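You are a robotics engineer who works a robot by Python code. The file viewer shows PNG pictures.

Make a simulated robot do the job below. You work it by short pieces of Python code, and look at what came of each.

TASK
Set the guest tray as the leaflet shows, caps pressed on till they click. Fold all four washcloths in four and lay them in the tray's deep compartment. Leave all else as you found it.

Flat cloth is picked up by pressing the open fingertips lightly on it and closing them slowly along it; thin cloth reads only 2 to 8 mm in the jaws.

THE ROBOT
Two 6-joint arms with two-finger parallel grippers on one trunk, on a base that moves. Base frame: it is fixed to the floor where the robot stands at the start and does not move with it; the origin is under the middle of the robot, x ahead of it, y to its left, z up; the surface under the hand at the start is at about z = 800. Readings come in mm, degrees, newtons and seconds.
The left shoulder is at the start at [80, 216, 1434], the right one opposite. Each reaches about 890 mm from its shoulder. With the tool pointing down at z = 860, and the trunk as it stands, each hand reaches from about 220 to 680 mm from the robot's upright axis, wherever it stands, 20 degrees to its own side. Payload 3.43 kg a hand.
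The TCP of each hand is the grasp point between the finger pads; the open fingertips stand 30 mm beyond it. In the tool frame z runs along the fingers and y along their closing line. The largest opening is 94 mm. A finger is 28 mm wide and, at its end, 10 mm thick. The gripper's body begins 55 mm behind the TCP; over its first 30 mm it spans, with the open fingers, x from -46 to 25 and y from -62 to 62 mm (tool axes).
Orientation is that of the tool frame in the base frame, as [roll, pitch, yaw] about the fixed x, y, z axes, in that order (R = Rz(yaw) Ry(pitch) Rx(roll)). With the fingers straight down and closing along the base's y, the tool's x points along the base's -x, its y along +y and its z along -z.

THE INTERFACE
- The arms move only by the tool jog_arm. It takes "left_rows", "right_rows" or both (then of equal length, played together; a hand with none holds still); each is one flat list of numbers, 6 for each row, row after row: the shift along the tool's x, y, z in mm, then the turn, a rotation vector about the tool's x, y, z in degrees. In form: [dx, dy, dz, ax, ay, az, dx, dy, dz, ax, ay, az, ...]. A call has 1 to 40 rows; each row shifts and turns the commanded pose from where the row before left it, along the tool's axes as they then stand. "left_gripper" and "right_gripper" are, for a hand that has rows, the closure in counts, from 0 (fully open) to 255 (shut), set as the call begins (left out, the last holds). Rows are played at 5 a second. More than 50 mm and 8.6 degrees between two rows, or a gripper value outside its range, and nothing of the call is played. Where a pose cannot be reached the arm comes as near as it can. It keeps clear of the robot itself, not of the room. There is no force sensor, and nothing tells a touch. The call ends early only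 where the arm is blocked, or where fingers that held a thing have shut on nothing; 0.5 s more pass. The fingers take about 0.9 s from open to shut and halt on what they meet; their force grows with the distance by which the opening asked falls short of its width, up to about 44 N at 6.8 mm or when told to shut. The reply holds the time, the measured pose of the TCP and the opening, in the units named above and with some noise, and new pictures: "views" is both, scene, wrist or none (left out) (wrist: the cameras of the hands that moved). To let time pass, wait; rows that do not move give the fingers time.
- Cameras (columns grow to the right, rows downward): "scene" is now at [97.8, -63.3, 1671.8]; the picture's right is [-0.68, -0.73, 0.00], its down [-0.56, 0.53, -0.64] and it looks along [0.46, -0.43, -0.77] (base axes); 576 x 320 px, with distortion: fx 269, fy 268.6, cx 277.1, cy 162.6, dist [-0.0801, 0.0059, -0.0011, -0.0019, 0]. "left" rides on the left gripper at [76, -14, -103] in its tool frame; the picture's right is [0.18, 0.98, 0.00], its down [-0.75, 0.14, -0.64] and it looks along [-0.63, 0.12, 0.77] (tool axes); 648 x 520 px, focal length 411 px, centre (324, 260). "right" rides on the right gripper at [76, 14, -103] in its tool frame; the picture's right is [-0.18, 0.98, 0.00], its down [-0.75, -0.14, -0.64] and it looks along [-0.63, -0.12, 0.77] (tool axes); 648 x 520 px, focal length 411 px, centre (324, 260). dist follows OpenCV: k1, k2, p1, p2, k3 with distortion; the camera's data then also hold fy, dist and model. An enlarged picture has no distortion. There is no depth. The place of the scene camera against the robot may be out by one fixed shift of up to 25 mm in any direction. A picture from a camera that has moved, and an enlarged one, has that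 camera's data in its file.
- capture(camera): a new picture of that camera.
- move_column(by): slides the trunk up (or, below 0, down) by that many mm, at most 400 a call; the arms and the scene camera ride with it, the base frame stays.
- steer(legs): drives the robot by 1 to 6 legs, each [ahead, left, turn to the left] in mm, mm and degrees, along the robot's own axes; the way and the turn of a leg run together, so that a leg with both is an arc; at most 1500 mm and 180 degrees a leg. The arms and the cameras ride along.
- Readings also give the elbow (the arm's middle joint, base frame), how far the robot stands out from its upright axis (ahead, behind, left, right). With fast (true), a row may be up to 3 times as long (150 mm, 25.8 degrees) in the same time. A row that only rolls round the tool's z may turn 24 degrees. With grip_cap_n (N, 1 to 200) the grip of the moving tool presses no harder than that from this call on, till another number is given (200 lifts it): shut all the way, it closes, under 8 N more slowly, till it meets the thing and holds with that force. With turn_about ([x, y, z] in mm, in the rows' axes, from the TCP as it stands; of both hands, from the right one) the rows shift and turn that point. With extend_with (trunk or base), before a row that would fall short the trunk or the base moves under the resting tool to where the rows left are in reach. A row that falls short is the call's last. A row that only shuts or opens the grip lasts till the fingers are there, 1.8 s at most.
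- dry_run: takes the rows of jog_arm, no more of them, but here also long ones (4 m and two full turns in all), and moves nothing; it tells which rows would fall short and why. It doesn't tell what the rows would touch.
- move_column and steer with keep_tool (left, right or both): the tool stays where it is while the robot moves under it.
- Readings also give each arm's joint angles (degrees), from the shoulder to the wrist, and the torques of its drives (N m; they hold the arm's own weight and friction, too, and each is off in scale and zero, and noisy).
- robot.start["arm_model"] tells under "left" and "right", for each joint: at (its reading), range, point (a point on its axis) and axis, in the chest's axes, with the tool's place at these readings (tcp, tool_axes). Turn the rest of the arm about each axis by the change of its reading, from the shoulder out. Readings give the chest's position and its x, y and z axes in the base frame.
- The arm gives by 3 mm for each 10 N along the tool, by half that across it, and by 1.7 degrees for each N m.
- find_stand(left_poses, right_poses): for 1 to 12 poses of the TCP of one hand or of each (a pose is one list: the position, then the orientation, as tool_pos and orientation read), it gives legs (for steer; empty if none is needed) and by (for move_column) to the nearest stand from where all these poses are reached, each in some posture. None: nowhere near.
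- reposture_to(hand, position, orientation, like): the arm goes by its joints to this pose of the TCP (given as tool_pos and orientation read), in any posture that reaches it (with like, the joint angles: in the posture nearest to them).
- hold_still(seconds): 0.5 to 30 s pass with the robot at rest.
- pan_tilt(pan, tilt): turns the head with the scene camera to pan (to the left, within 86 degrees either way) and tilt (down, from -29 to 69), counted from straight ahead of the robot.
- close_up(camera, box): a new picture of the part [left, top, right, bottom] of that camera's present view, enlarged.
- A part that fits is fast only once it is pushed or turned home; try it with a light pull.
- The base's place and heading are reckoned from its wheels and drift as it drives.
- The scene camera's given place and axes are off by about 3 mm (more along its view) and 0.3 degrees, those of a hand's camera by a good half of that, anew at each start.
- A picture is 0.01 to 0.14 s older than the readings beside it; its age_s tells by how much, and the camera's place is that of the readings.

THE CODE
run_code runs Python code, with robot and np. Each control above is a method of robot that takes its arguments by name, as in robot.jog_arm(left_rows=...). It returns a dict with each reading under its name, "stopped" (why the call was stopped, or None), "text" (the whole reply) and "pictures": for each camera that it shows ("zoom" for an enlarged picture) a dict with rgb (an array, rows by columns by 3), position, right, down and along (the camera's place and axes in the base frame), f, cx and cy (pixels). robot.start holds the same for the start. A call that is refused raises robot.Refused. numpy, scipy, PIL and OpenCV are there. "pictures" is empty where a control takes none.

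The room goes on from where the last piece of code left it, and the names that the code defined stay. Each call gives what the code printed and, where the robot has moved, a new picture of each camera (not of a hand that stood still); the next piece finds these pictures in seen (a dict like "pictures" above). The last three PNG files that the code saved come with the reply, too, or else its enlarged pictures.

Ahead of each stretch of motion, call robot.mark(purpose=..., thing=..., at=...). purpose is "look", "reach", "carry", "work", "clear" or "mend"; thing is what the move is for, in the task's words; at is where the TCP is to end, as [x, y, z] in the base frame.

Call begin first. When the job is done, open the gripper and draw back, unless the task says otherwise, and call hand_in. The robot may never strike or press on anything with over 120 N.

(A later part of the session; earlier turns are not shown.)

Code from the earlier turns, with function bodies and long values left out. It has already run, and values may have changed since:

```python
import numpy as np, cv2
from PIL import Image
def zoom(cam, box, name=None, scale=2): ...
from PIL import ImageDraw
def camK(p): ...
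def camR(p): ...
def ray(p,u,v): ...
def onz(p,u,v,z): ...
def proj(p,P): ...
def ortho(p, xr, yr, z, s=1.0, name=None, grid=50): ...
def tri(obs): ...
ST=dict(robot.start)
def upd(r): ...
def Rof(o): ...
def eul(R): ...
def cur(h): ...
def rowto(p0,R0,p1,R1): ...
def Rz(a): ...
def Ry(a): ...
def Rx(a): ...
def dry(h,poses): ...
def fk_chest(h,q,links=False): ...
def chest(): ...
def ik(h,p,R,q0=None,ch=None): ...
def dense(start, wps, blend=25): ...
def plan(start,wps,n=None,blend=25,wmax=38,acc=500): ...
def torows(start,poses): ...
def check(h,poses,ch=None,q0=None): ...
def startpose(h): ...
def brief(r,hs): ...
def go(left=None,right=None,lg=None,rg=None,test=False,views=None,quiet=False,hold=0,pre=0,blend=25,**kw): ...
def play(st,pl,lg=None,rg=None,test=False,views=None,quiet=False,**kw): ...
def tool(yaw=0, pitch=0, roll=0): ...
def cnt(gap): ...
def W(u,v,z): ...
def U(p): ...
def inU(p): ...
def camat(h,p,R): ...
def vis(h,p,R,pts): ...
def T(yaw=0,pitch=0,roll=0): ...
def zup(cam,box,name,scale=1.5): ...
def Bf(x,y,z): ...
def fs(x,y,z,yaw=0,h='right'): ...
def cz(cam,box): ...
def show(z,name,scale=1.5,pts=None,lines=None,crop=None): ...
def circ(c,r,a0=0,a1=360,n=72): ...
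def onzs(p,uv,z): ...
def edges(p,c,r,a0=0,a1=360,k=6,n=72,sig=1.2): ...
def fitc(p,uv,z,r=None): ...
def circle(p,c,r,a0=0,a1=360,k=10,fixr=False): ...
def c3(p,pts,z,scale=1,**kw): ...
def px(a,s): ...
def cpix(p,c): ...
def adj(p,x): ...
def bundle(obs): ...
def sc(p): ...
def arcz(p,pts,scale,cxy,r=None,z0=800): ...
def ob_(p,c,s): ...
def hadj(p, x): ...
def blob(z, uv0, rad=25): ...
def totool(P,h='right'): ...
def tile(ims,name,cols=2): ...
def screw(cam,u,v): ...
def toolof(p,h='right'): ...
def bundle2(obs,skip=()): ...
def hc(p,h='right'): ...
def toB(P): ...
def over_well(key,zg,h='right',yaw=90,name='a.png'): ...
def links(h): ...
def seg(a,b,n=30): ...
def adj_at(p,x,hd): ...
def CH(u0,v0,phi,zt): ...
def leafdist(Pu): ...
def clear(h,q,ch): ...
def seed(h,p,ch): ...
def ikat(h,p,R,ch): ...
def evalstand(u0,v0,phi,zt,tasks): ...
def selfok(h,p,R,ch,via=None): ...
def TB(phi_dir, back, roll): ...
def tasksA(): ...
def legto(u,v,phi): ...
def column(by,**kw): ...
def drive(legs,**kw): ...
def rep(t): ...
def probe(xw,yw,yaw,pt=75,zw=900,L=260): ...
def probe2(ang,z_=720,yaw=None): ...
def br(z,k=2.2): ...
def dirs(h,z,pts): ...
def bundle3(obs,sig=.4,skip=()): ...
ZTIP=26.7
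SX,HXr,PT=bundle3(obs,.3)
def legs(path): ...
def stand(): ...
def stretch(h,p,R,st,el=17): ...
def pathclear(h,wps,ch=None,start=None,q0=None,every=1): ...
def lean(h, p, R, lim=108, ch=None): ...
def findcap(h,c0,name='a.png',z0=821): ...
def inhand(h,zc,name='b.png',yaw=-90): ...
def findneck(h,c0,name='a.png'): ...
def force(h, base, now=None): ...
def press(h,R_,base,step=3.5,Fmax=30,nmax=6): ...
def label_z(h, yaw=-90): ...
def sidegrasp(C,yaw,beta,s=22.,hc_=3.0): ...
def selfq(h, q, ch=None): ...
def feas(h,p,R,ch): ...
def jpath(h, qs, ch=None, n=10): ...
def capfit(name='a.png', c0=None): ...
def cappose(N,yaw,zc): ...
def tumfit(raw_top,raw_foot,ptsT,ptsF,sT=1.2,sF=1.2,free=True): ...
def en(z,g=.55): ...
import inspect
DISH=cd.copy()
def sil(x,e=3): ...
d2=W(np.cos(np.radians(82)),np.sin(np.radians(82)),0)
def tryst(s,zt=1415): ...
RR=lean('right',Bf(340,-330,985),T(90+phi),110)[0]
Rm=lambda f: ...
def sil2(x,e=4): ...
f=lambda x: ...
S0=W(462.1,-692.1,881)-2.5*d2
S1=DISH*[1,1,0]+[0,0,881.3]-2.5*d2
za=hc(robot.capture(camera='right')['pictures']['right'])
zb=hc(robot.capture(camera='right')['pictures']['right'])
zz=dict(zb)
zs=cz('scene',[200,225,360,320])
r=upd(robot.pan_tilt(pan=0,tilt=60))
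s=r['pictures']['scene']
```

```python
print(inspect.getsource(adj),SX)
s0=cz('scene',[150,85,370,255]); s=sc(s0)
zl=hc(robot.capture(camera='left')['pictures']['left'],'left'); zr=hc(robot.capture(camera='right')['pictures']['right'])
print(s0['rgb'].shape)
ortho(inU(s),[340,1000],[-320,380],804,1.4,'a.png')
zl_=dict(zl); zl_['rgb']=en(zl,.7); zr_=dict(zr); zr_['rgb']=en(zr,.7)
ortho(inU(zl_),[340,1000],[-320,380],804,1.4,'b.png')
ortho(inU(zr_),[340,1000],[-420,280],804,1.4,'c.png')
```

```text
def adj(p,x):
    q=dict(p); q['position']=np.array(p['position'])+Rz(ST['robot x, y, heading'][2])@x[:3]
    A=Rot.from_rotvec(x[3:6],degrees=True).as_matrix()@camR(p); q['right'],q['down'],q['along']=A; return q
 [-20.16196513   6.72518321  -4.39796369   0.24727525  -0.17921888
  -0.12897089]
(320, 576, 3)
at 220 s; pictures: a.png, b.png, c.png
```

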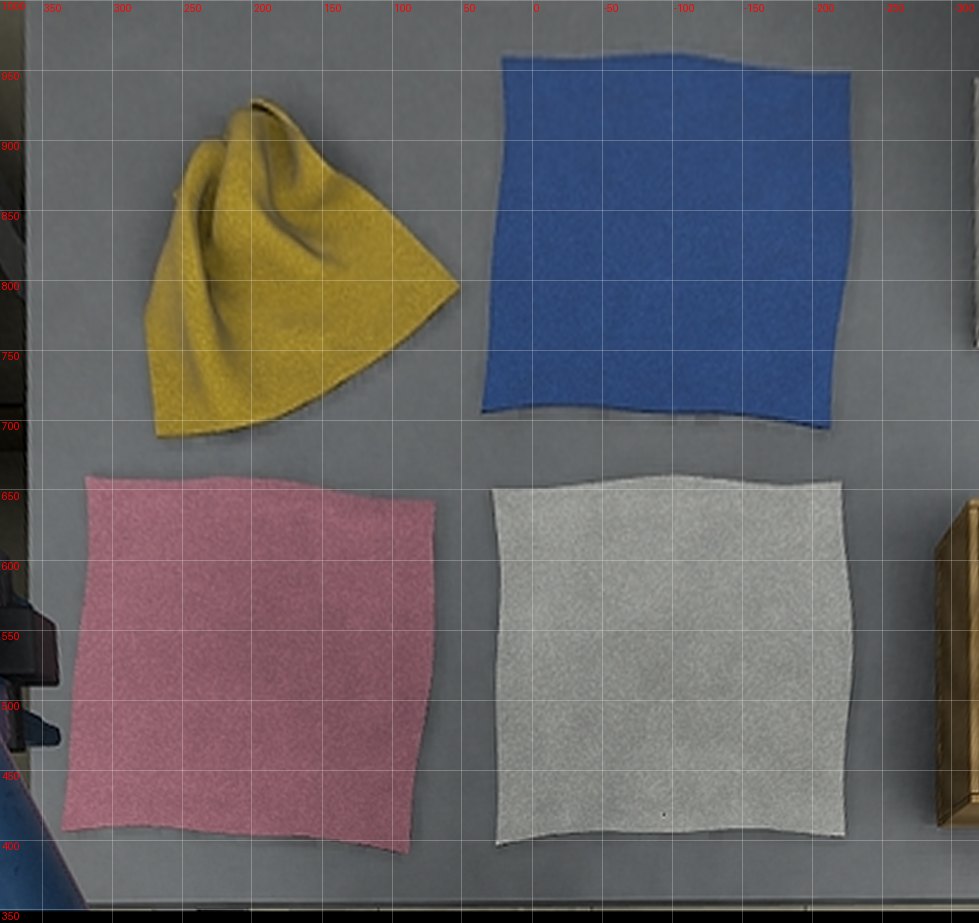

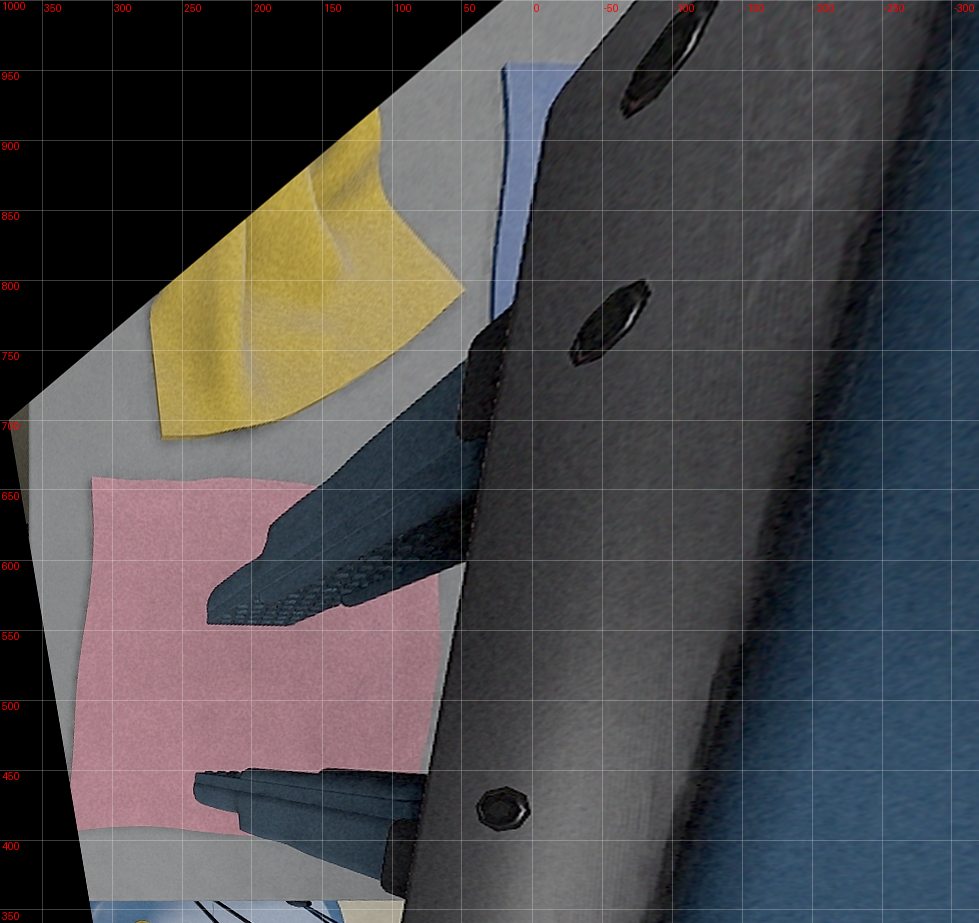

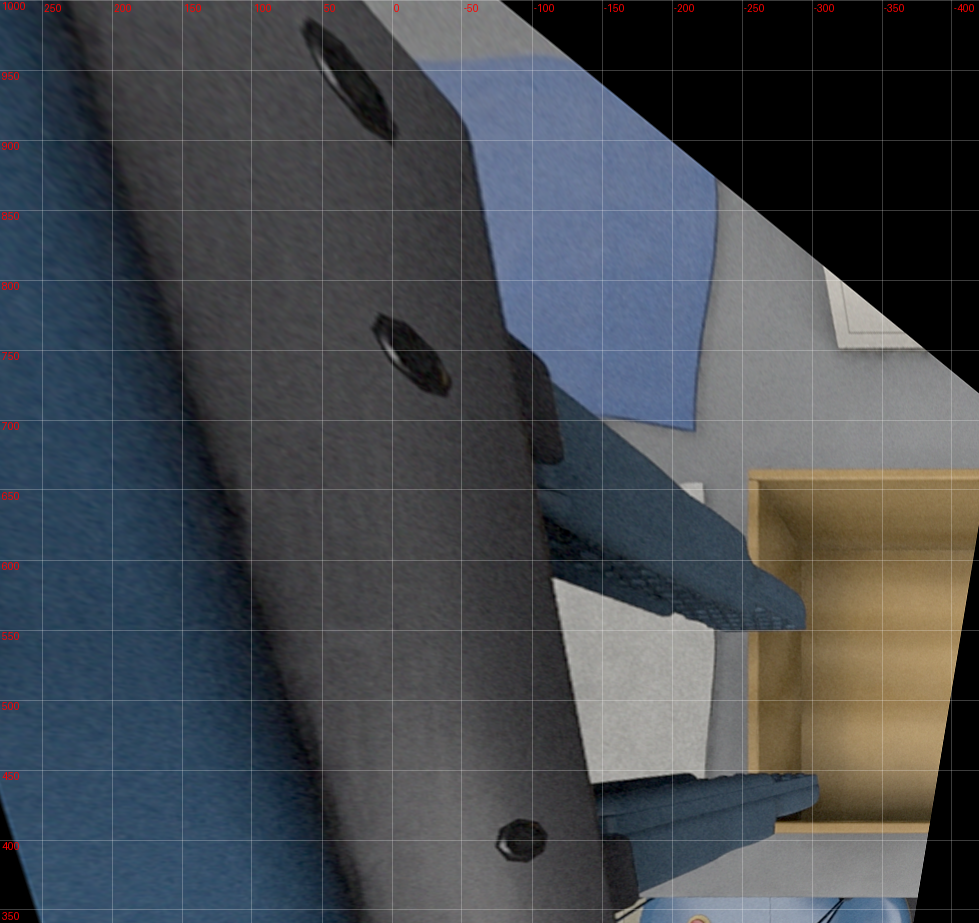

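```python
SX2=SX+np.array([-1,-3,0,0,0,0])
def sc2(p): return adj(p,SX2)
ZT=801.5
def top(box,ur,vr,name='a.png',z=804,s=2.0,grid=50,g=1.0):
    p=sc2(cz('scene',box)); 
    if g!=1: p=dict(p); p['rgb']=en(p,g)
    ortho(inU(p),ur,vr,z,s,name,grid); return p
def sbox(ur,vr,z=804,m=4):
    p=sc2(robot.capture(camera='scene')['pictures']['scene'])
    uv=proj(p,np.array([W(a,b,z) for a in ur for b in vr])); lo=np.maximum(uv.min(0)-m,0); hi=np.minimum(uv.max(0)+m,[576,320]); return [*lo,*hi]
def view(ur,vr,name='a.png',z=804,s=2.5,grid=50,g=.8): return top(sbox(ur,vr,z),ur,vr,name,z,s,grid,g)
def tp(u,v,h,R): return W(u,v,ZT+h)-R[:,2]*ZTIP      # TCP for a fingertip point h above the counter
RLu=lambda p=0,y=0:T(y,p,90); RRu=lambda p=0,y=0:T(y,p,-90)
pw=view([360,700],[-270,70])
ch=chest()
for u,h,p in [(622,0,0),(590,55,8),(547,72,15),(500,50,25),(470,12,35)]:
    print(u,feas('left',tp(u,8,h,RLu(p)),RLu(p),ch),feas('right',tp(u,-206,h,RRu(p)),RRu(p),ch))
```

```text
622 [-24, 20, 0, 66, 0, -87, -66] [-3, 13, 0, 77, 0, -90, -87]
590 [-28, 10, 0, 90, -4, -93, -63] [-3, 2, 0, 100, 0, -94, -87]
547 [-33, 1, 0, 104, -8, -92, -58] [-4, -9, 0, 114, -1, -90, -86]
500 [-43, -10, 0, 109, -17, -80, -47] [-6, -23, 0, 118, -3, -71, -84]
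470 [-53, -17, 0, 104, -30, -67, -30] [-8, -32, 0, 113, -7, -47, -79]
at 220 s; pictures: scene, a.png
```

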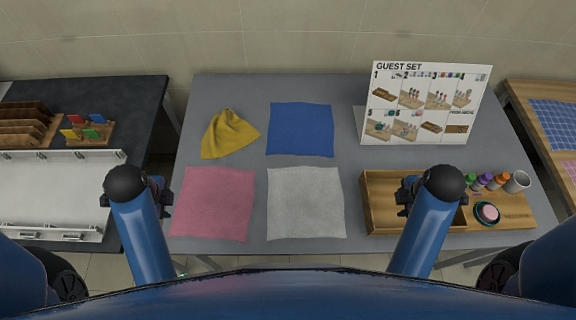

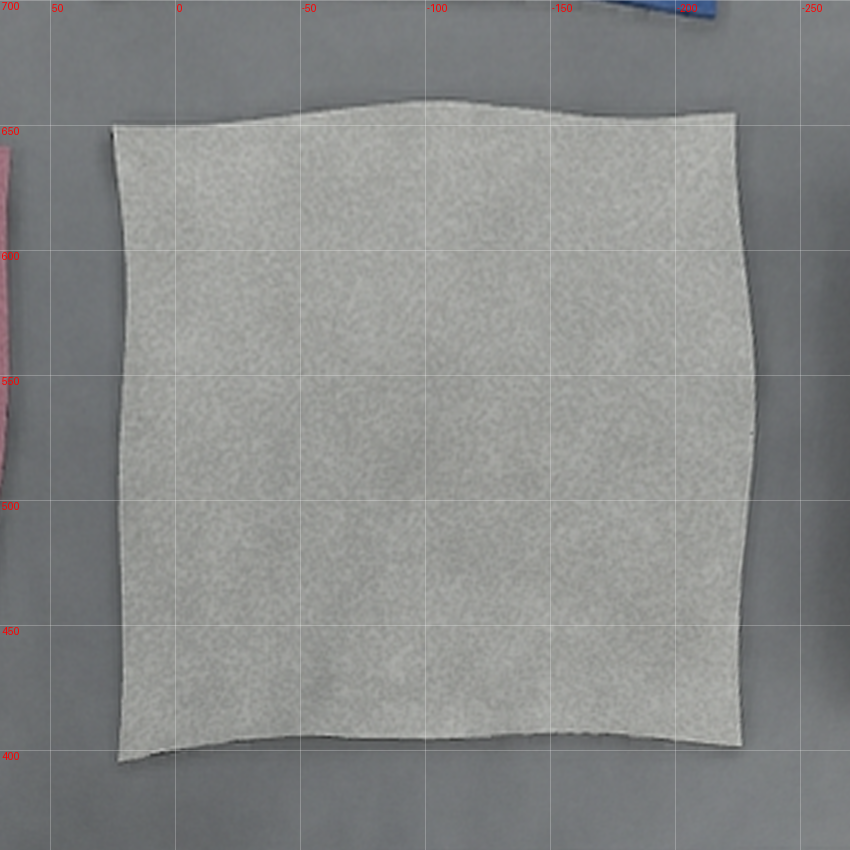

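```python
def mk(purpose,thing,p): robot.mark(purpose=purpose,thing=thing,at=[float(x) for x in p])
def cap(h): return hc(robot.capture(camera=h)['pictures'][h],h)
def both(name='a.png',g=.65,hs=('left','right')):
    Z=[cap(h) for h in hs]; Image.fromarray(np.hstack([en(z,g) for z in Z])).save(name); return Z
A=(618,5); B=(621.5,-206)
mk('reach','white washcloth',tp(*B,2,RRu()))
wl=[(tp(600,30,70,RLu(3)),RLu(3),220,35),(tp(*A,11,RLu()),RLu(),110)]
wr=[(tp(590,-225,110,RRu(6)),RRu(6),200,35),(tp(*B,45,RRu()),RRu(),130,15),(tp(*B,11,RRu()),RRu(),80)]
go(left=wl,right=wr,test=True)
go(left=wl,right=wr,lg=cnt(40),rg=cnt(40))
Z=both()
```

```text
left: err 0.0 qmin [ -25.  -14.    0.   69.   -3. -110. -105.] qmax [ 15.  20.   0. 135.   0. -89. -65.] elbow min z [ 234.  143. 1051.]
right: err 0.0 qmin [  -3.  -13.    0.   80.   -1. -109. -112.] qmax [ 22.  12.   0. 133.  -0. -92. -87.] elbow min z [ 109. -269. 1051.]
12 rows; every row is in reach
t=223.0 stopped=None
 left: [592.9, -171.7, 839.1] [179.7, -0.1, 73.6] gap 40.3 q [-25.2, 19.4, 0.0, 69.9, -0.2, -89.0, -64.9]
   tq [-1.3, 19.93, -0.34, 5.29, -0.02, -0.03, 0.02] err [-0.8  0.1 -0.1] [ 0.  -0.3  0.2]
 right: [537.1, -374.9, 838.6] [-180.0, -0.1, -106.5] gap 41.3 q [-2.7, 12.4, 0.0, 79.7, -0.1, -92.1, -87.1]
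   tq [0.53, 17.23, -0.28, 6.99, -0.01, -0.04, 0.09] err [ 0.4  0.1 -0.6] [-0.1  0.   0.1]
 left joints allow a turn about the tool's z of: [100.0, -230.0]
 right joints allow a turn about the tool's z of: [260.0, -80.0]
 chest [100.8, -43.0, 1414.9]
at 223 s; pictures: scene, right, left, a.png
```

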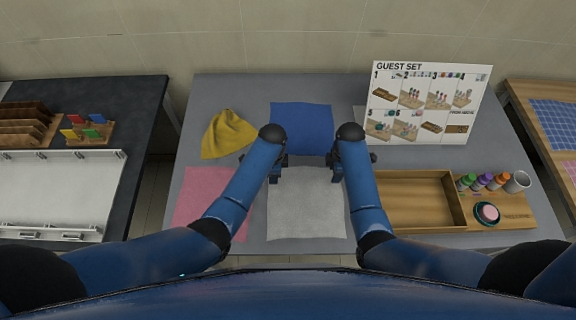

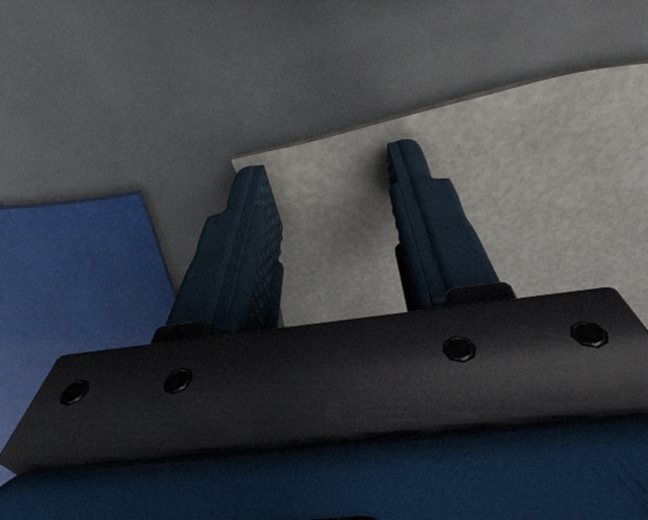

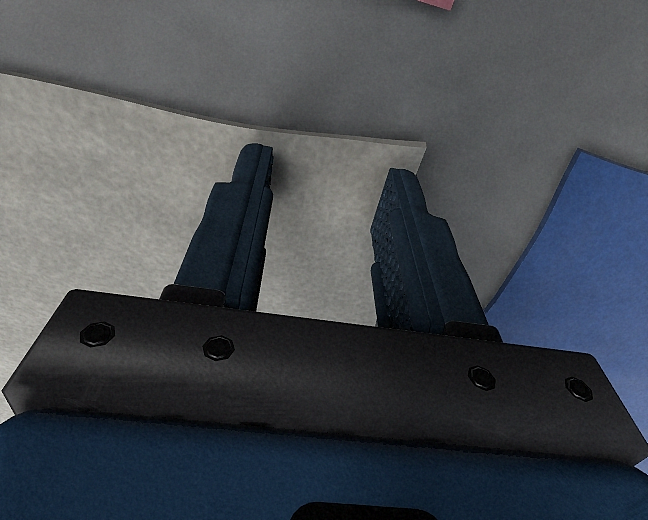

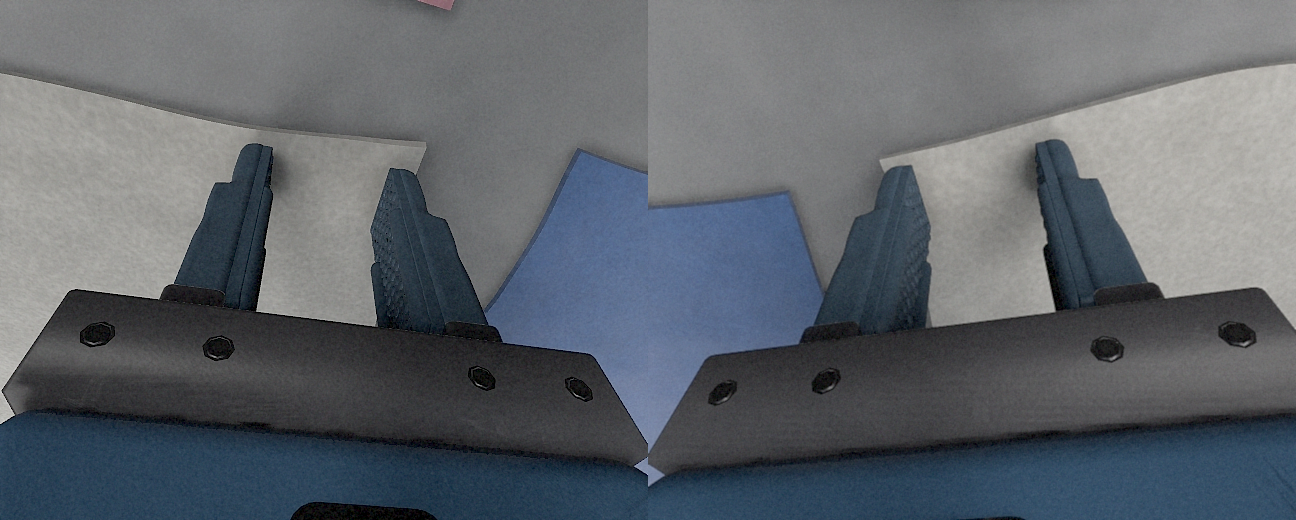

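```python
zq=hc(cz('left',[380,120,460,184]),'left'); Image.fromarray(en(zq,.7)).save('a.png')
for zz_ in (801.5,803,805,806):
    print(zz_,U(onz(Z[0],426,143,zz_)).round(1),U(onz(Z[0],425,148,zz_)).round(1),U(onz(Z[1],232,160,zz_)).round(1))
print(U(cur('left')[0]),U(cur('right')[0]))
```

```text
801.5 [650.8  24.7 801.5] [651.1  22.8 801.5] [ 654.9 -218.7  801.5]
803 [650.3  25.3 803. ] [650.6  23.4 803. ] [ 654.4 -219.4  803. ]
805 [649.6  26.1 805. ] [649.9  24.2 805. ] [ 653.7 -220.3  805. ]
806 [649.3  26.5 806. ] [649.6  24.6 806. ] [ 653.4 -220.7  806. ]
[617.24214708   4.840647   839.1       ] [ 621.81962369 -205.83191103  838.6       ]
at 223 s; pictures: a.png
```

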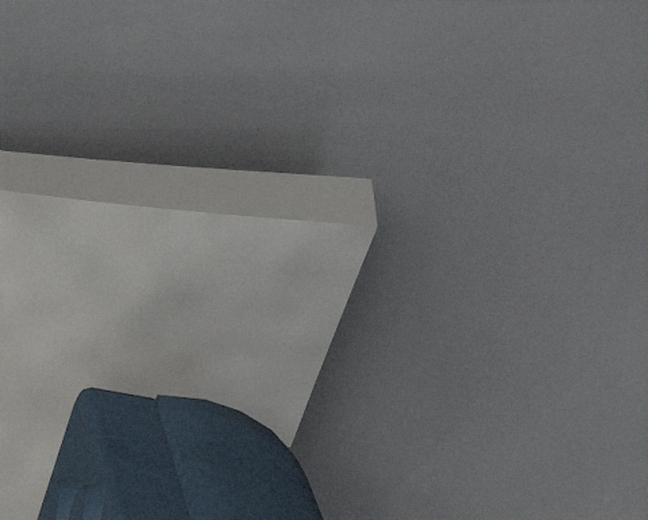

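```python
A=(617.5,3.5); B=(621.5,-203.5)
tq={h:list(ST[h+'_joint torques']) for h in ('left','right')}
go(left=[(tp(*A,1.5,RLu()),RLu(),25)],right=[(tp(*B,1.5,RRu()),RRu(),25)])
for h in tq: print(h,force(h,tq[h]))
Z=both()
```

```text
t=224.1 stopped=None
 left: [593.0, -172.9, 833.0] [179.9, -0.1, 73.6] gap 40.3 q [-25.2, 20.1, 0.0, 67.6, -0.1, -87.7, -64.9]
   tq [-1.97, 15.75, -0.28, 3.47, 0.32, -0.11, -0.07] err [0.2 0.2 3.3] [ 0.1 -0.1  0.2]
 right: [537.2, -372.8, 832.8] [-179.8, -0.2, -106.6] gap 38.4 q [-3.0, 12.5, 0.0, 78.4, -0.2, -90.8, -86.8]
   tq [0.18, 14.85, -0.21, 4.72, 0.11, 0.37, 0.06] err [-0.3 -0.2  3.1] [-0.2 -0.1  0. ]
 left joints allow a turn about the tool's z of: [100.0, -230.0]
 right joints allow a turn about the tool's z of: [250.0, -80.0]
 chest [99.4, -42.3, 1415.0]
left [1.2 1.2 6.2]
right [-2.  -0.7  8.5]
at 224 s; pictures: scene, right, left, a.png
```

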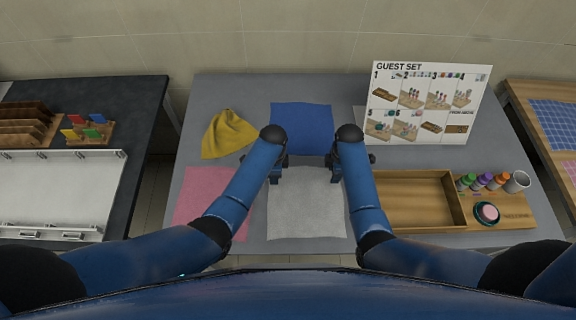

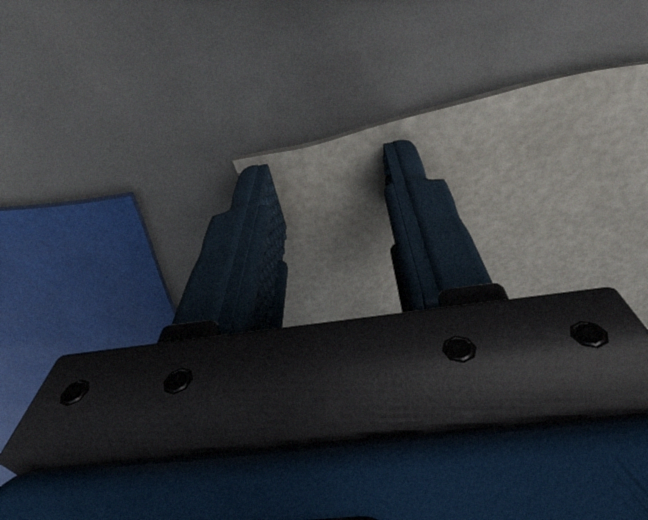

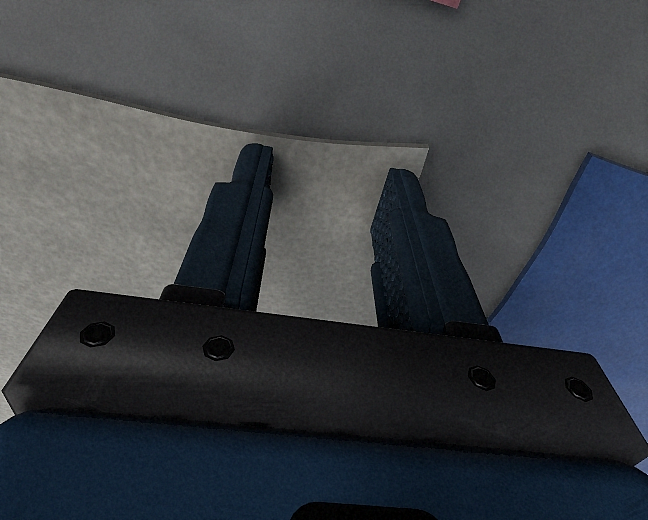

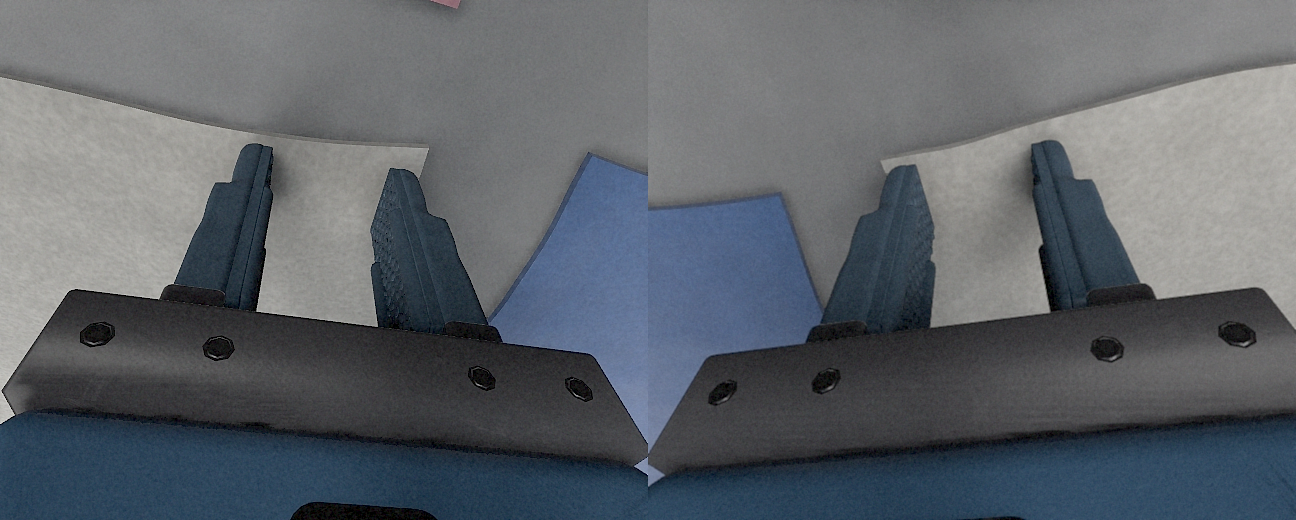

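```python
mk('work','white washcloth',tp(470,-203,12,RRu(35)))
go(left=[],right=[],lg=255,rg=255,grip_cap_n=7)
Z=both()
```

```text
t=227.1 stopped=None
 left: [592.5, -173.0, 832.9] [179.9, 0.3, 73.5] gap 4.5 q [-25.1, 19.9, 0.0, 67.9, 0.3, -87.6, -65.1]
   tq [0.05, 16.47, -0.25, 3.83, -0.49, 0.11, -0.07] err [-0.3  0.1  3.2] [-0.3 -0.   0.1]
 right: [537.2, -372.4, 833.0] [-179.6, -0.3, -106.9] gap 11.5 q [-3.1, 12.4, 0.0, 78.6, -0.3, -90.7, -86.4]
   tq [0.24, 13.34, -0.17, 4.74, 0.0, -0.03, 0.09] err [-0.3  0.2  3.3] [-0.4 -0.3 -0.3]
 left joints allow a turn about the tool's z of: [100.0, -230.0]
 right joints allow a turn about the tool's z of: [250.0, -80.0]
 chest [99.2, -42.5, 1414.9]
at 227 s; pictures: scene, right, left, a.png
```

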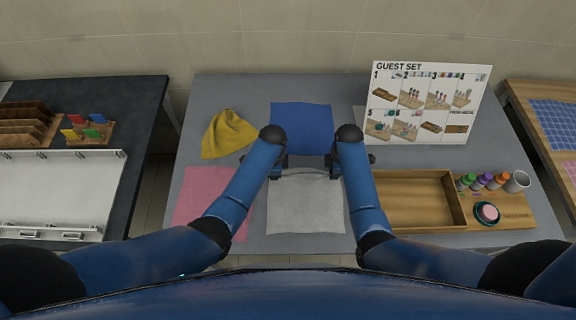

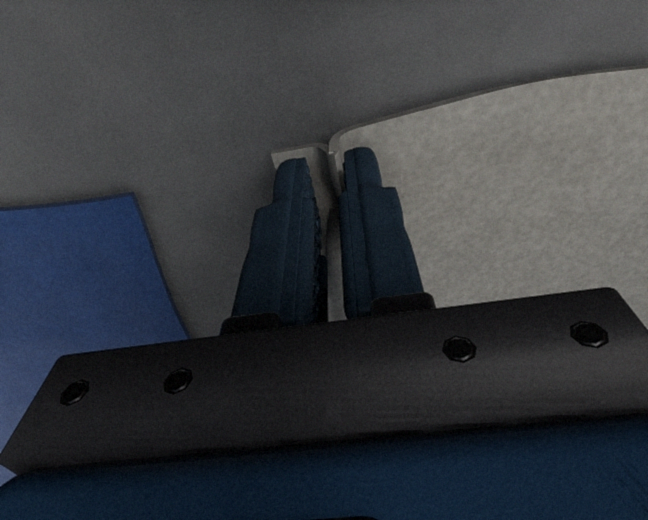

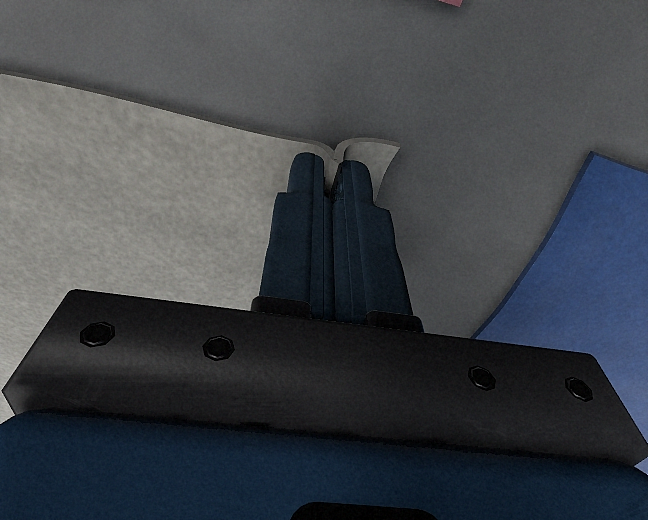

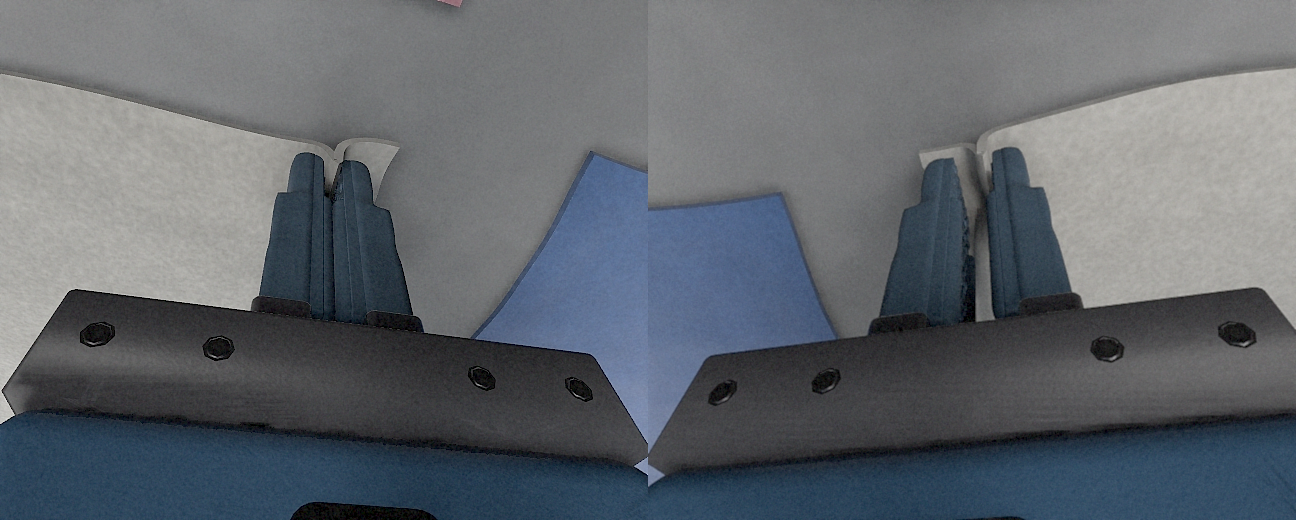

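```python
pw=view([360,700],[-270,70])
```

```text
at 227 s; pictures: a.png
```

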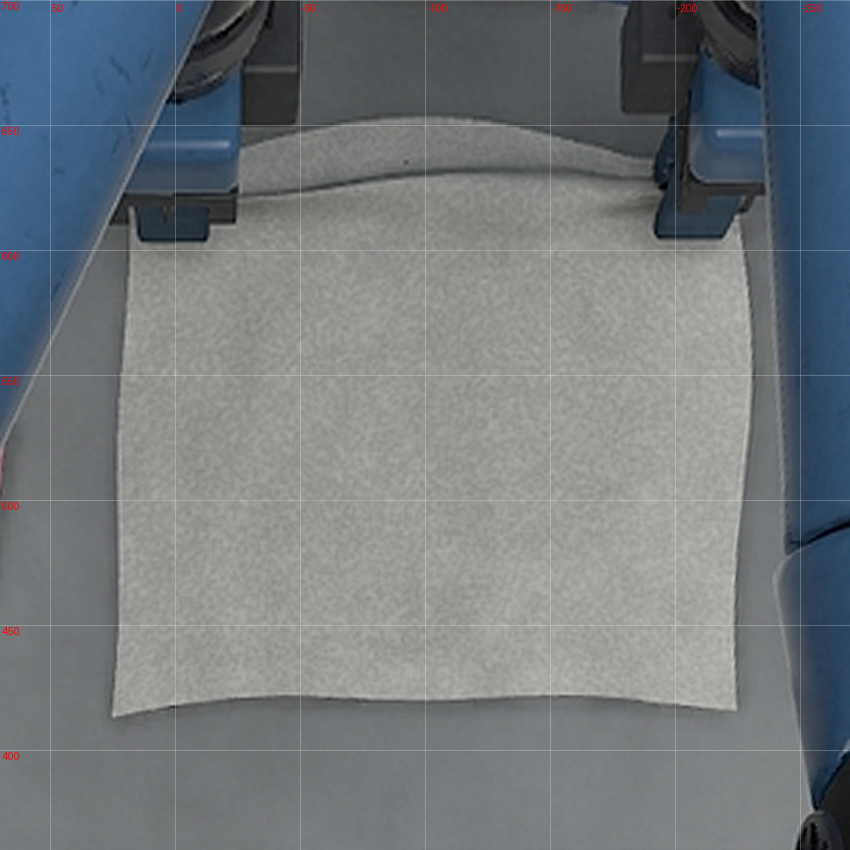

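```python
def arc(p0,p1,Rf,tilt,h1=16,hh=None,n=8,sp=110,h0=5):
    # fingertip arc from p0 to p1 (counter u,v); Rf(tilt) gives the tool's orientation
    p0=np.array(p0,float); p1=np.array(p1,float); L=np.linalg.norm(p1-p0); hh=hh or L/2*.95; out=[]
    for t in np.linspace(0,1,n+1)[1:]:
        f=(1-np.cos(np.pi*t))/2*.7+.3*t; q=p0+(p1-p0)*f; R=Rf(tilt*t)
        out.append((tp(*q,h0+(h1-h0)*t+(hh-(h0+h1)/2)*np.sin(np.pi*t),R),R,sp if t<.8 else sp*.6,12))
    return out
wl=arc(A,(468,5),RLu,35); wr=arc(B,(468,-204),RRu,35)
go(left=wl,right=wr,test=True)
go(left=wl,right=wr,lg=255,rg=255,grip_cap_n=25,pre=2)
Z=both('b.png'); pw=view([360,700],[-270,70])
```

```text
left: err 0.0 qmin [-53. -17.   0.  72. -30. -92. -65.] qmax [-26.  18.   0. 110.  -1. -68. -30.] elbow min z [ 238.  140. 1051.]
right: err 0.0 qmin [ -9. -32.   0.  82.  -7. -93. -87.] qmax [ -3.  11.   0. 120.  -0. -48. -78.] elbow min z [ 115. -272. 1051.]
13 rows; every row is in reach
t=230.6 stopped=None
 left: [434.4, -123.6, 839.2] [145.1, 0.3, 73.3] gap 3.5 q [-53.5, -17.0, 0.0, 104.6, -29.4, -67.6, -30.2]
   tq [-2.13, 4.8, -0.71, 5.79, -1.04, 0.11, -0.1] err [-0.8  0.9 -0.2] [-0.3  0.2 -0.1]
 right: [375.1, -324.2, 839.3] [-145.2, 0.0, -106.4] gap 3.8 q [-9.1, -32.2, 0.0, 114.2, -7.0, -47.7, -77.8]
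   tq [0.59, -1.35, -0.22, 7.08, -0.11, 0.65, 0.06] err [-0.4  0.6 -0.1] [0.1 0.2 0.2]
 left joints allow a turn about the tool's z of: [140.0, -200.0]
 right joints allow a turn about the tool's z of: [250.0, -90.0]
 chest [100.4, -43.1, 1414.9]
at 231 s; pictures: scene, right, left, b.png, a.png
```

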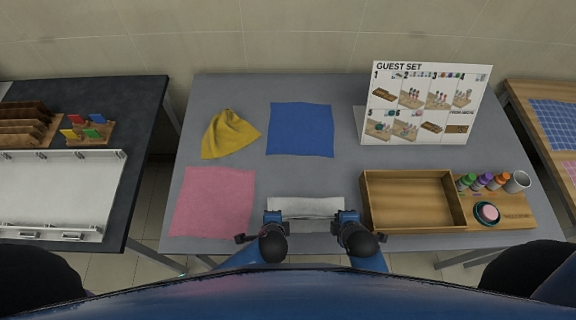

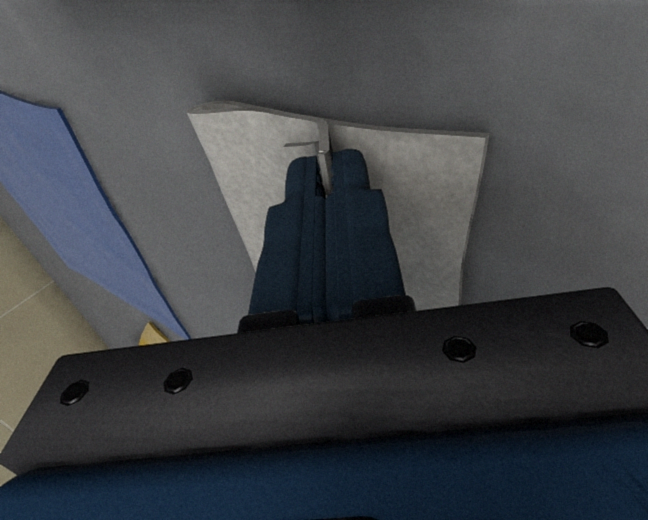

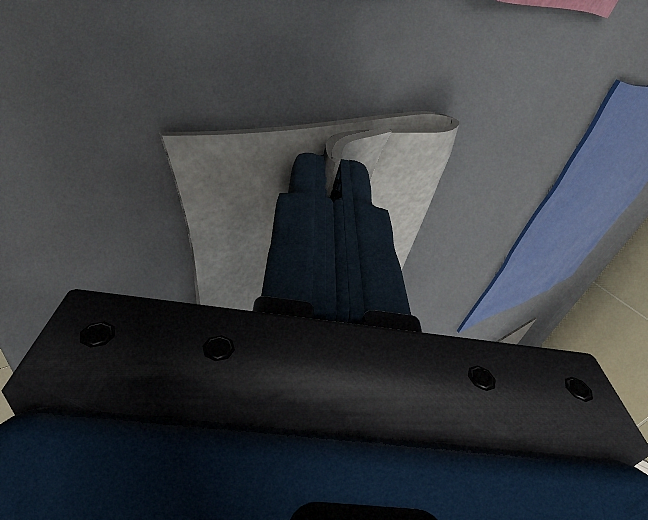

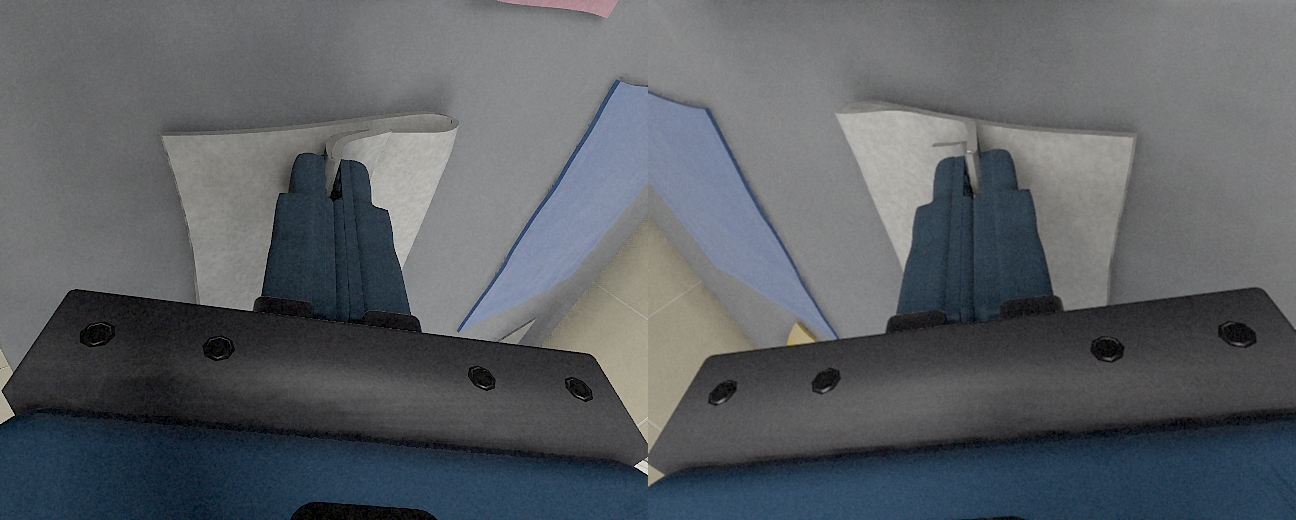

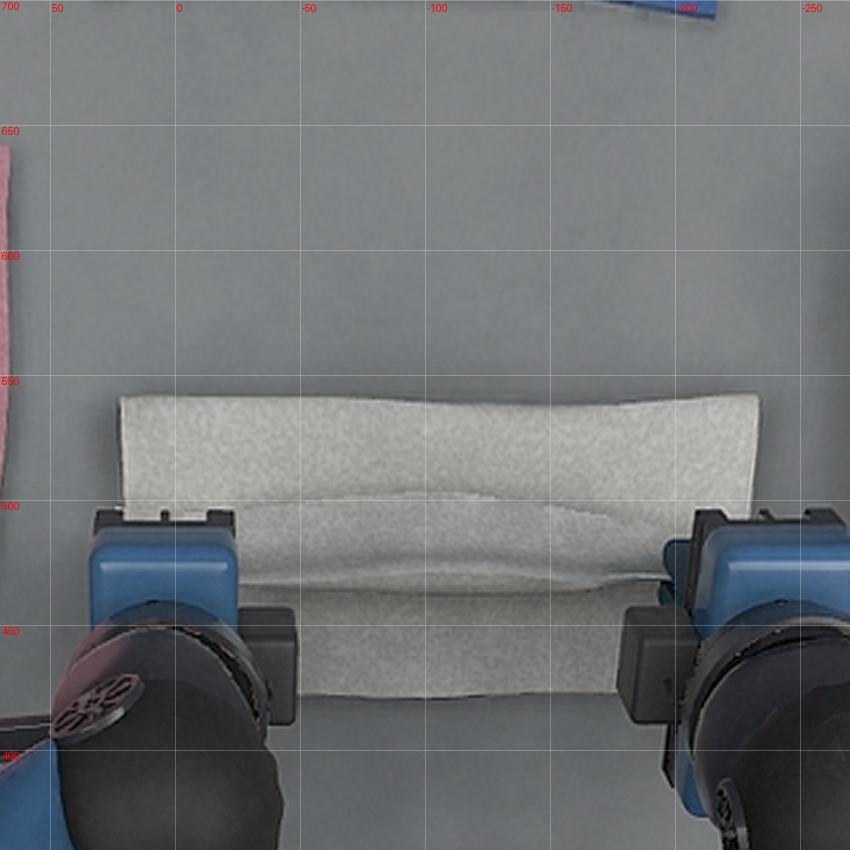

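```python
mk('clear','white washcloth',tp(440,-204,22,RRu(20)))
go(left=[(tp(462,5,17,RLu(25)),RLu(25),30),(tp(440,5,17,RLu(12)),RLu(12),50)],right=[(tp(462,-204,17,RRu(25)),RRu(25),30),(tp(440,-204,17,RRu(12)),RRu(12),50)],lg=cnt(30),rg=cnt(30),pre=1)
Z=both('b.png'); pw=view([360,700],[-270,70])
```

```text
t=233.1 stopped=None
 left: [418.0, -119.0, 844.7] [168.0, -0.2, 73.1] gap 29.4 q [-44.5, -11.3, 0.0, 106.7, -8.5, -86.8, -46.2]
   tq [-1.42, 7.33, 0.96, 4.4, -0.28, 0.18, -0.12] err [0.2 0.3 0.1] [ 0.2 -0.1 -0.3]
 right: [357.1, -319.3, 844.0] [-167.9, 0.1, -106.5] gap 29.8 q [-6.4, -24.5, 0.0, 116.6, -1.3, -80.1, -83.4]
   tq [-0.23, 1.56, -0.43, 7.15, -0.08, 0.42, 0.12] err [-1.   0.3 -0.6] [ 0.1 -0.1  0.1]
 left joints allow a turn about the tool's z of: [120.0, -210.0]
 right joints allow a turn about the tool's z of: [250.0, -90.0]
 chest [100.9, -43.2, 1414.9]
at 233 s; pictures: scene, right, left, b.png, a.png
```

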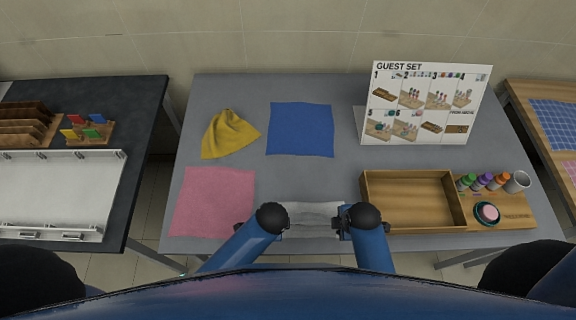

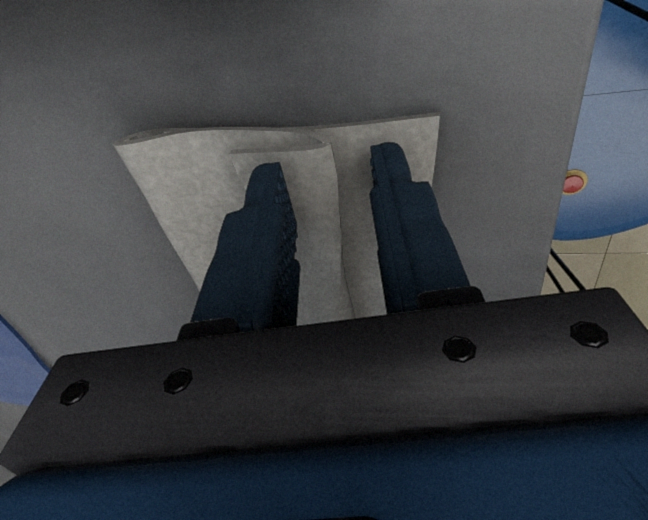

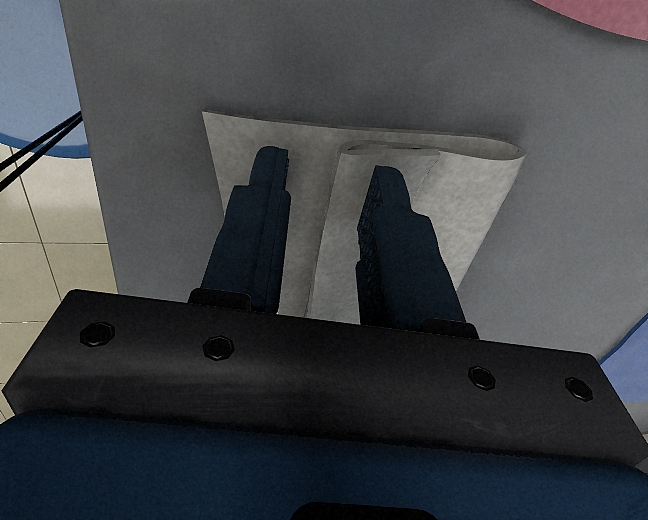

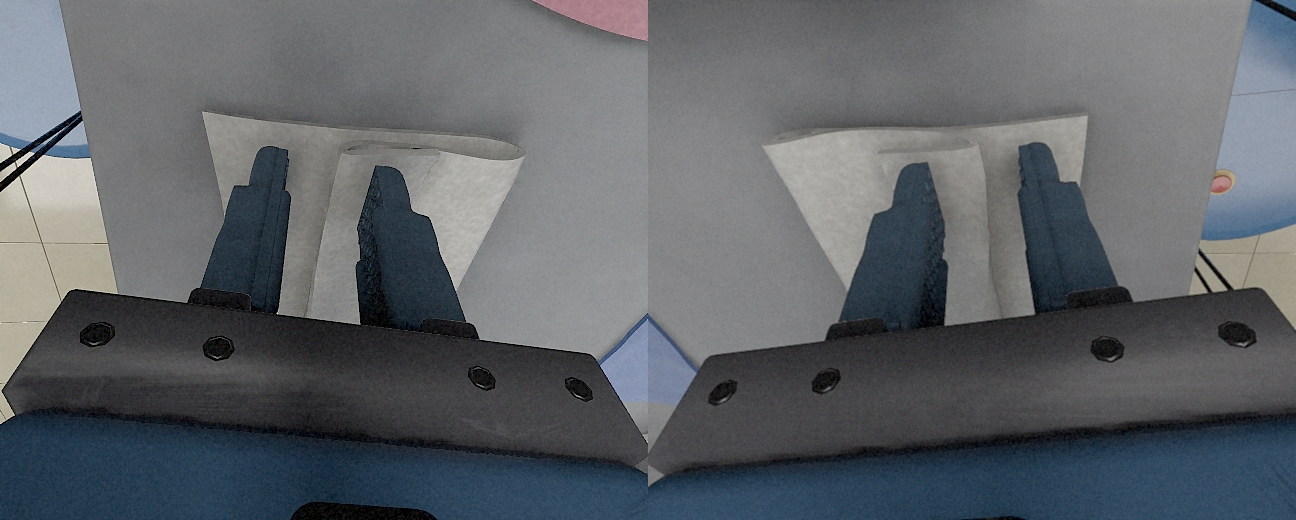

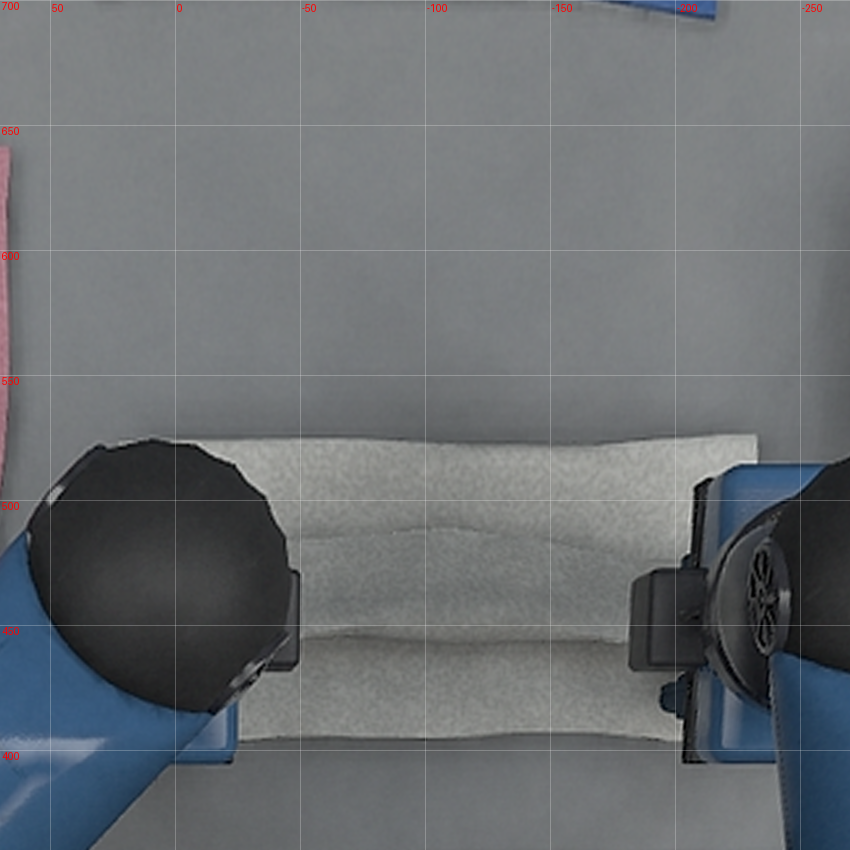

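```python
zq=hc(cz('left',[300,100,540,220]),'left'); zq2=hc(cz('right',[100,100,400,220]))
def big(z,name,g=.7,s=1.8,**kw):
    q=dict(z); q['rgb']=en(z,g); show(q,name,s,**kw)
def side(z,v,ur,zr,name,s=8,g=.7):
    # view rectified on the upright plane v=const
    UU,ZZ=np.meshgrid(np.arange(ur[0],ur[1],1/s),np.arange(zr[1],zr[0],-1/s)); P=np.stack([UU,np.full_like(UU,v),ZZ+ZT],-1)
    uv=proj(inU(z),P).astype(np.float32); im=Image.fromarray(cv2.remap(en(z,g),uv[...,0],uv[...,1],cv2.INTER_CUBIC)); D=ImageDraw.Draw(im,'RGBA')
    for x in range(int(np.ceil(ur[0]/10))*10,int(ur[1]),10): D.line([((x-ur[0])*s,0),((x-ur[0])*s,im.height)],fill=(255,0,0,50)); D.text(((x-ur[0])*s+2,2),str(x),fill=(255,0,0,255))
    for y in range(int(np.ceil(zr[0]/5))*5,int(zr[1]),5): D.line([(0,(zr[1]-y)*s),(im.width,(zr[1]-y)*s)],fill=(255,0,0,50)); D.text((2,(zr[1]-y)*s),str(y),fill=(255,0,0,255))
    im.save(name)
big(zq,'a.png'); big(zq2,'b.png')
side(hc(cz('left',[190,60,540,240]),'left'),22,[395,535],[-15,35],'c.png')
```

```text
at 233 s; pictures: a.png, b.png, c.png
```

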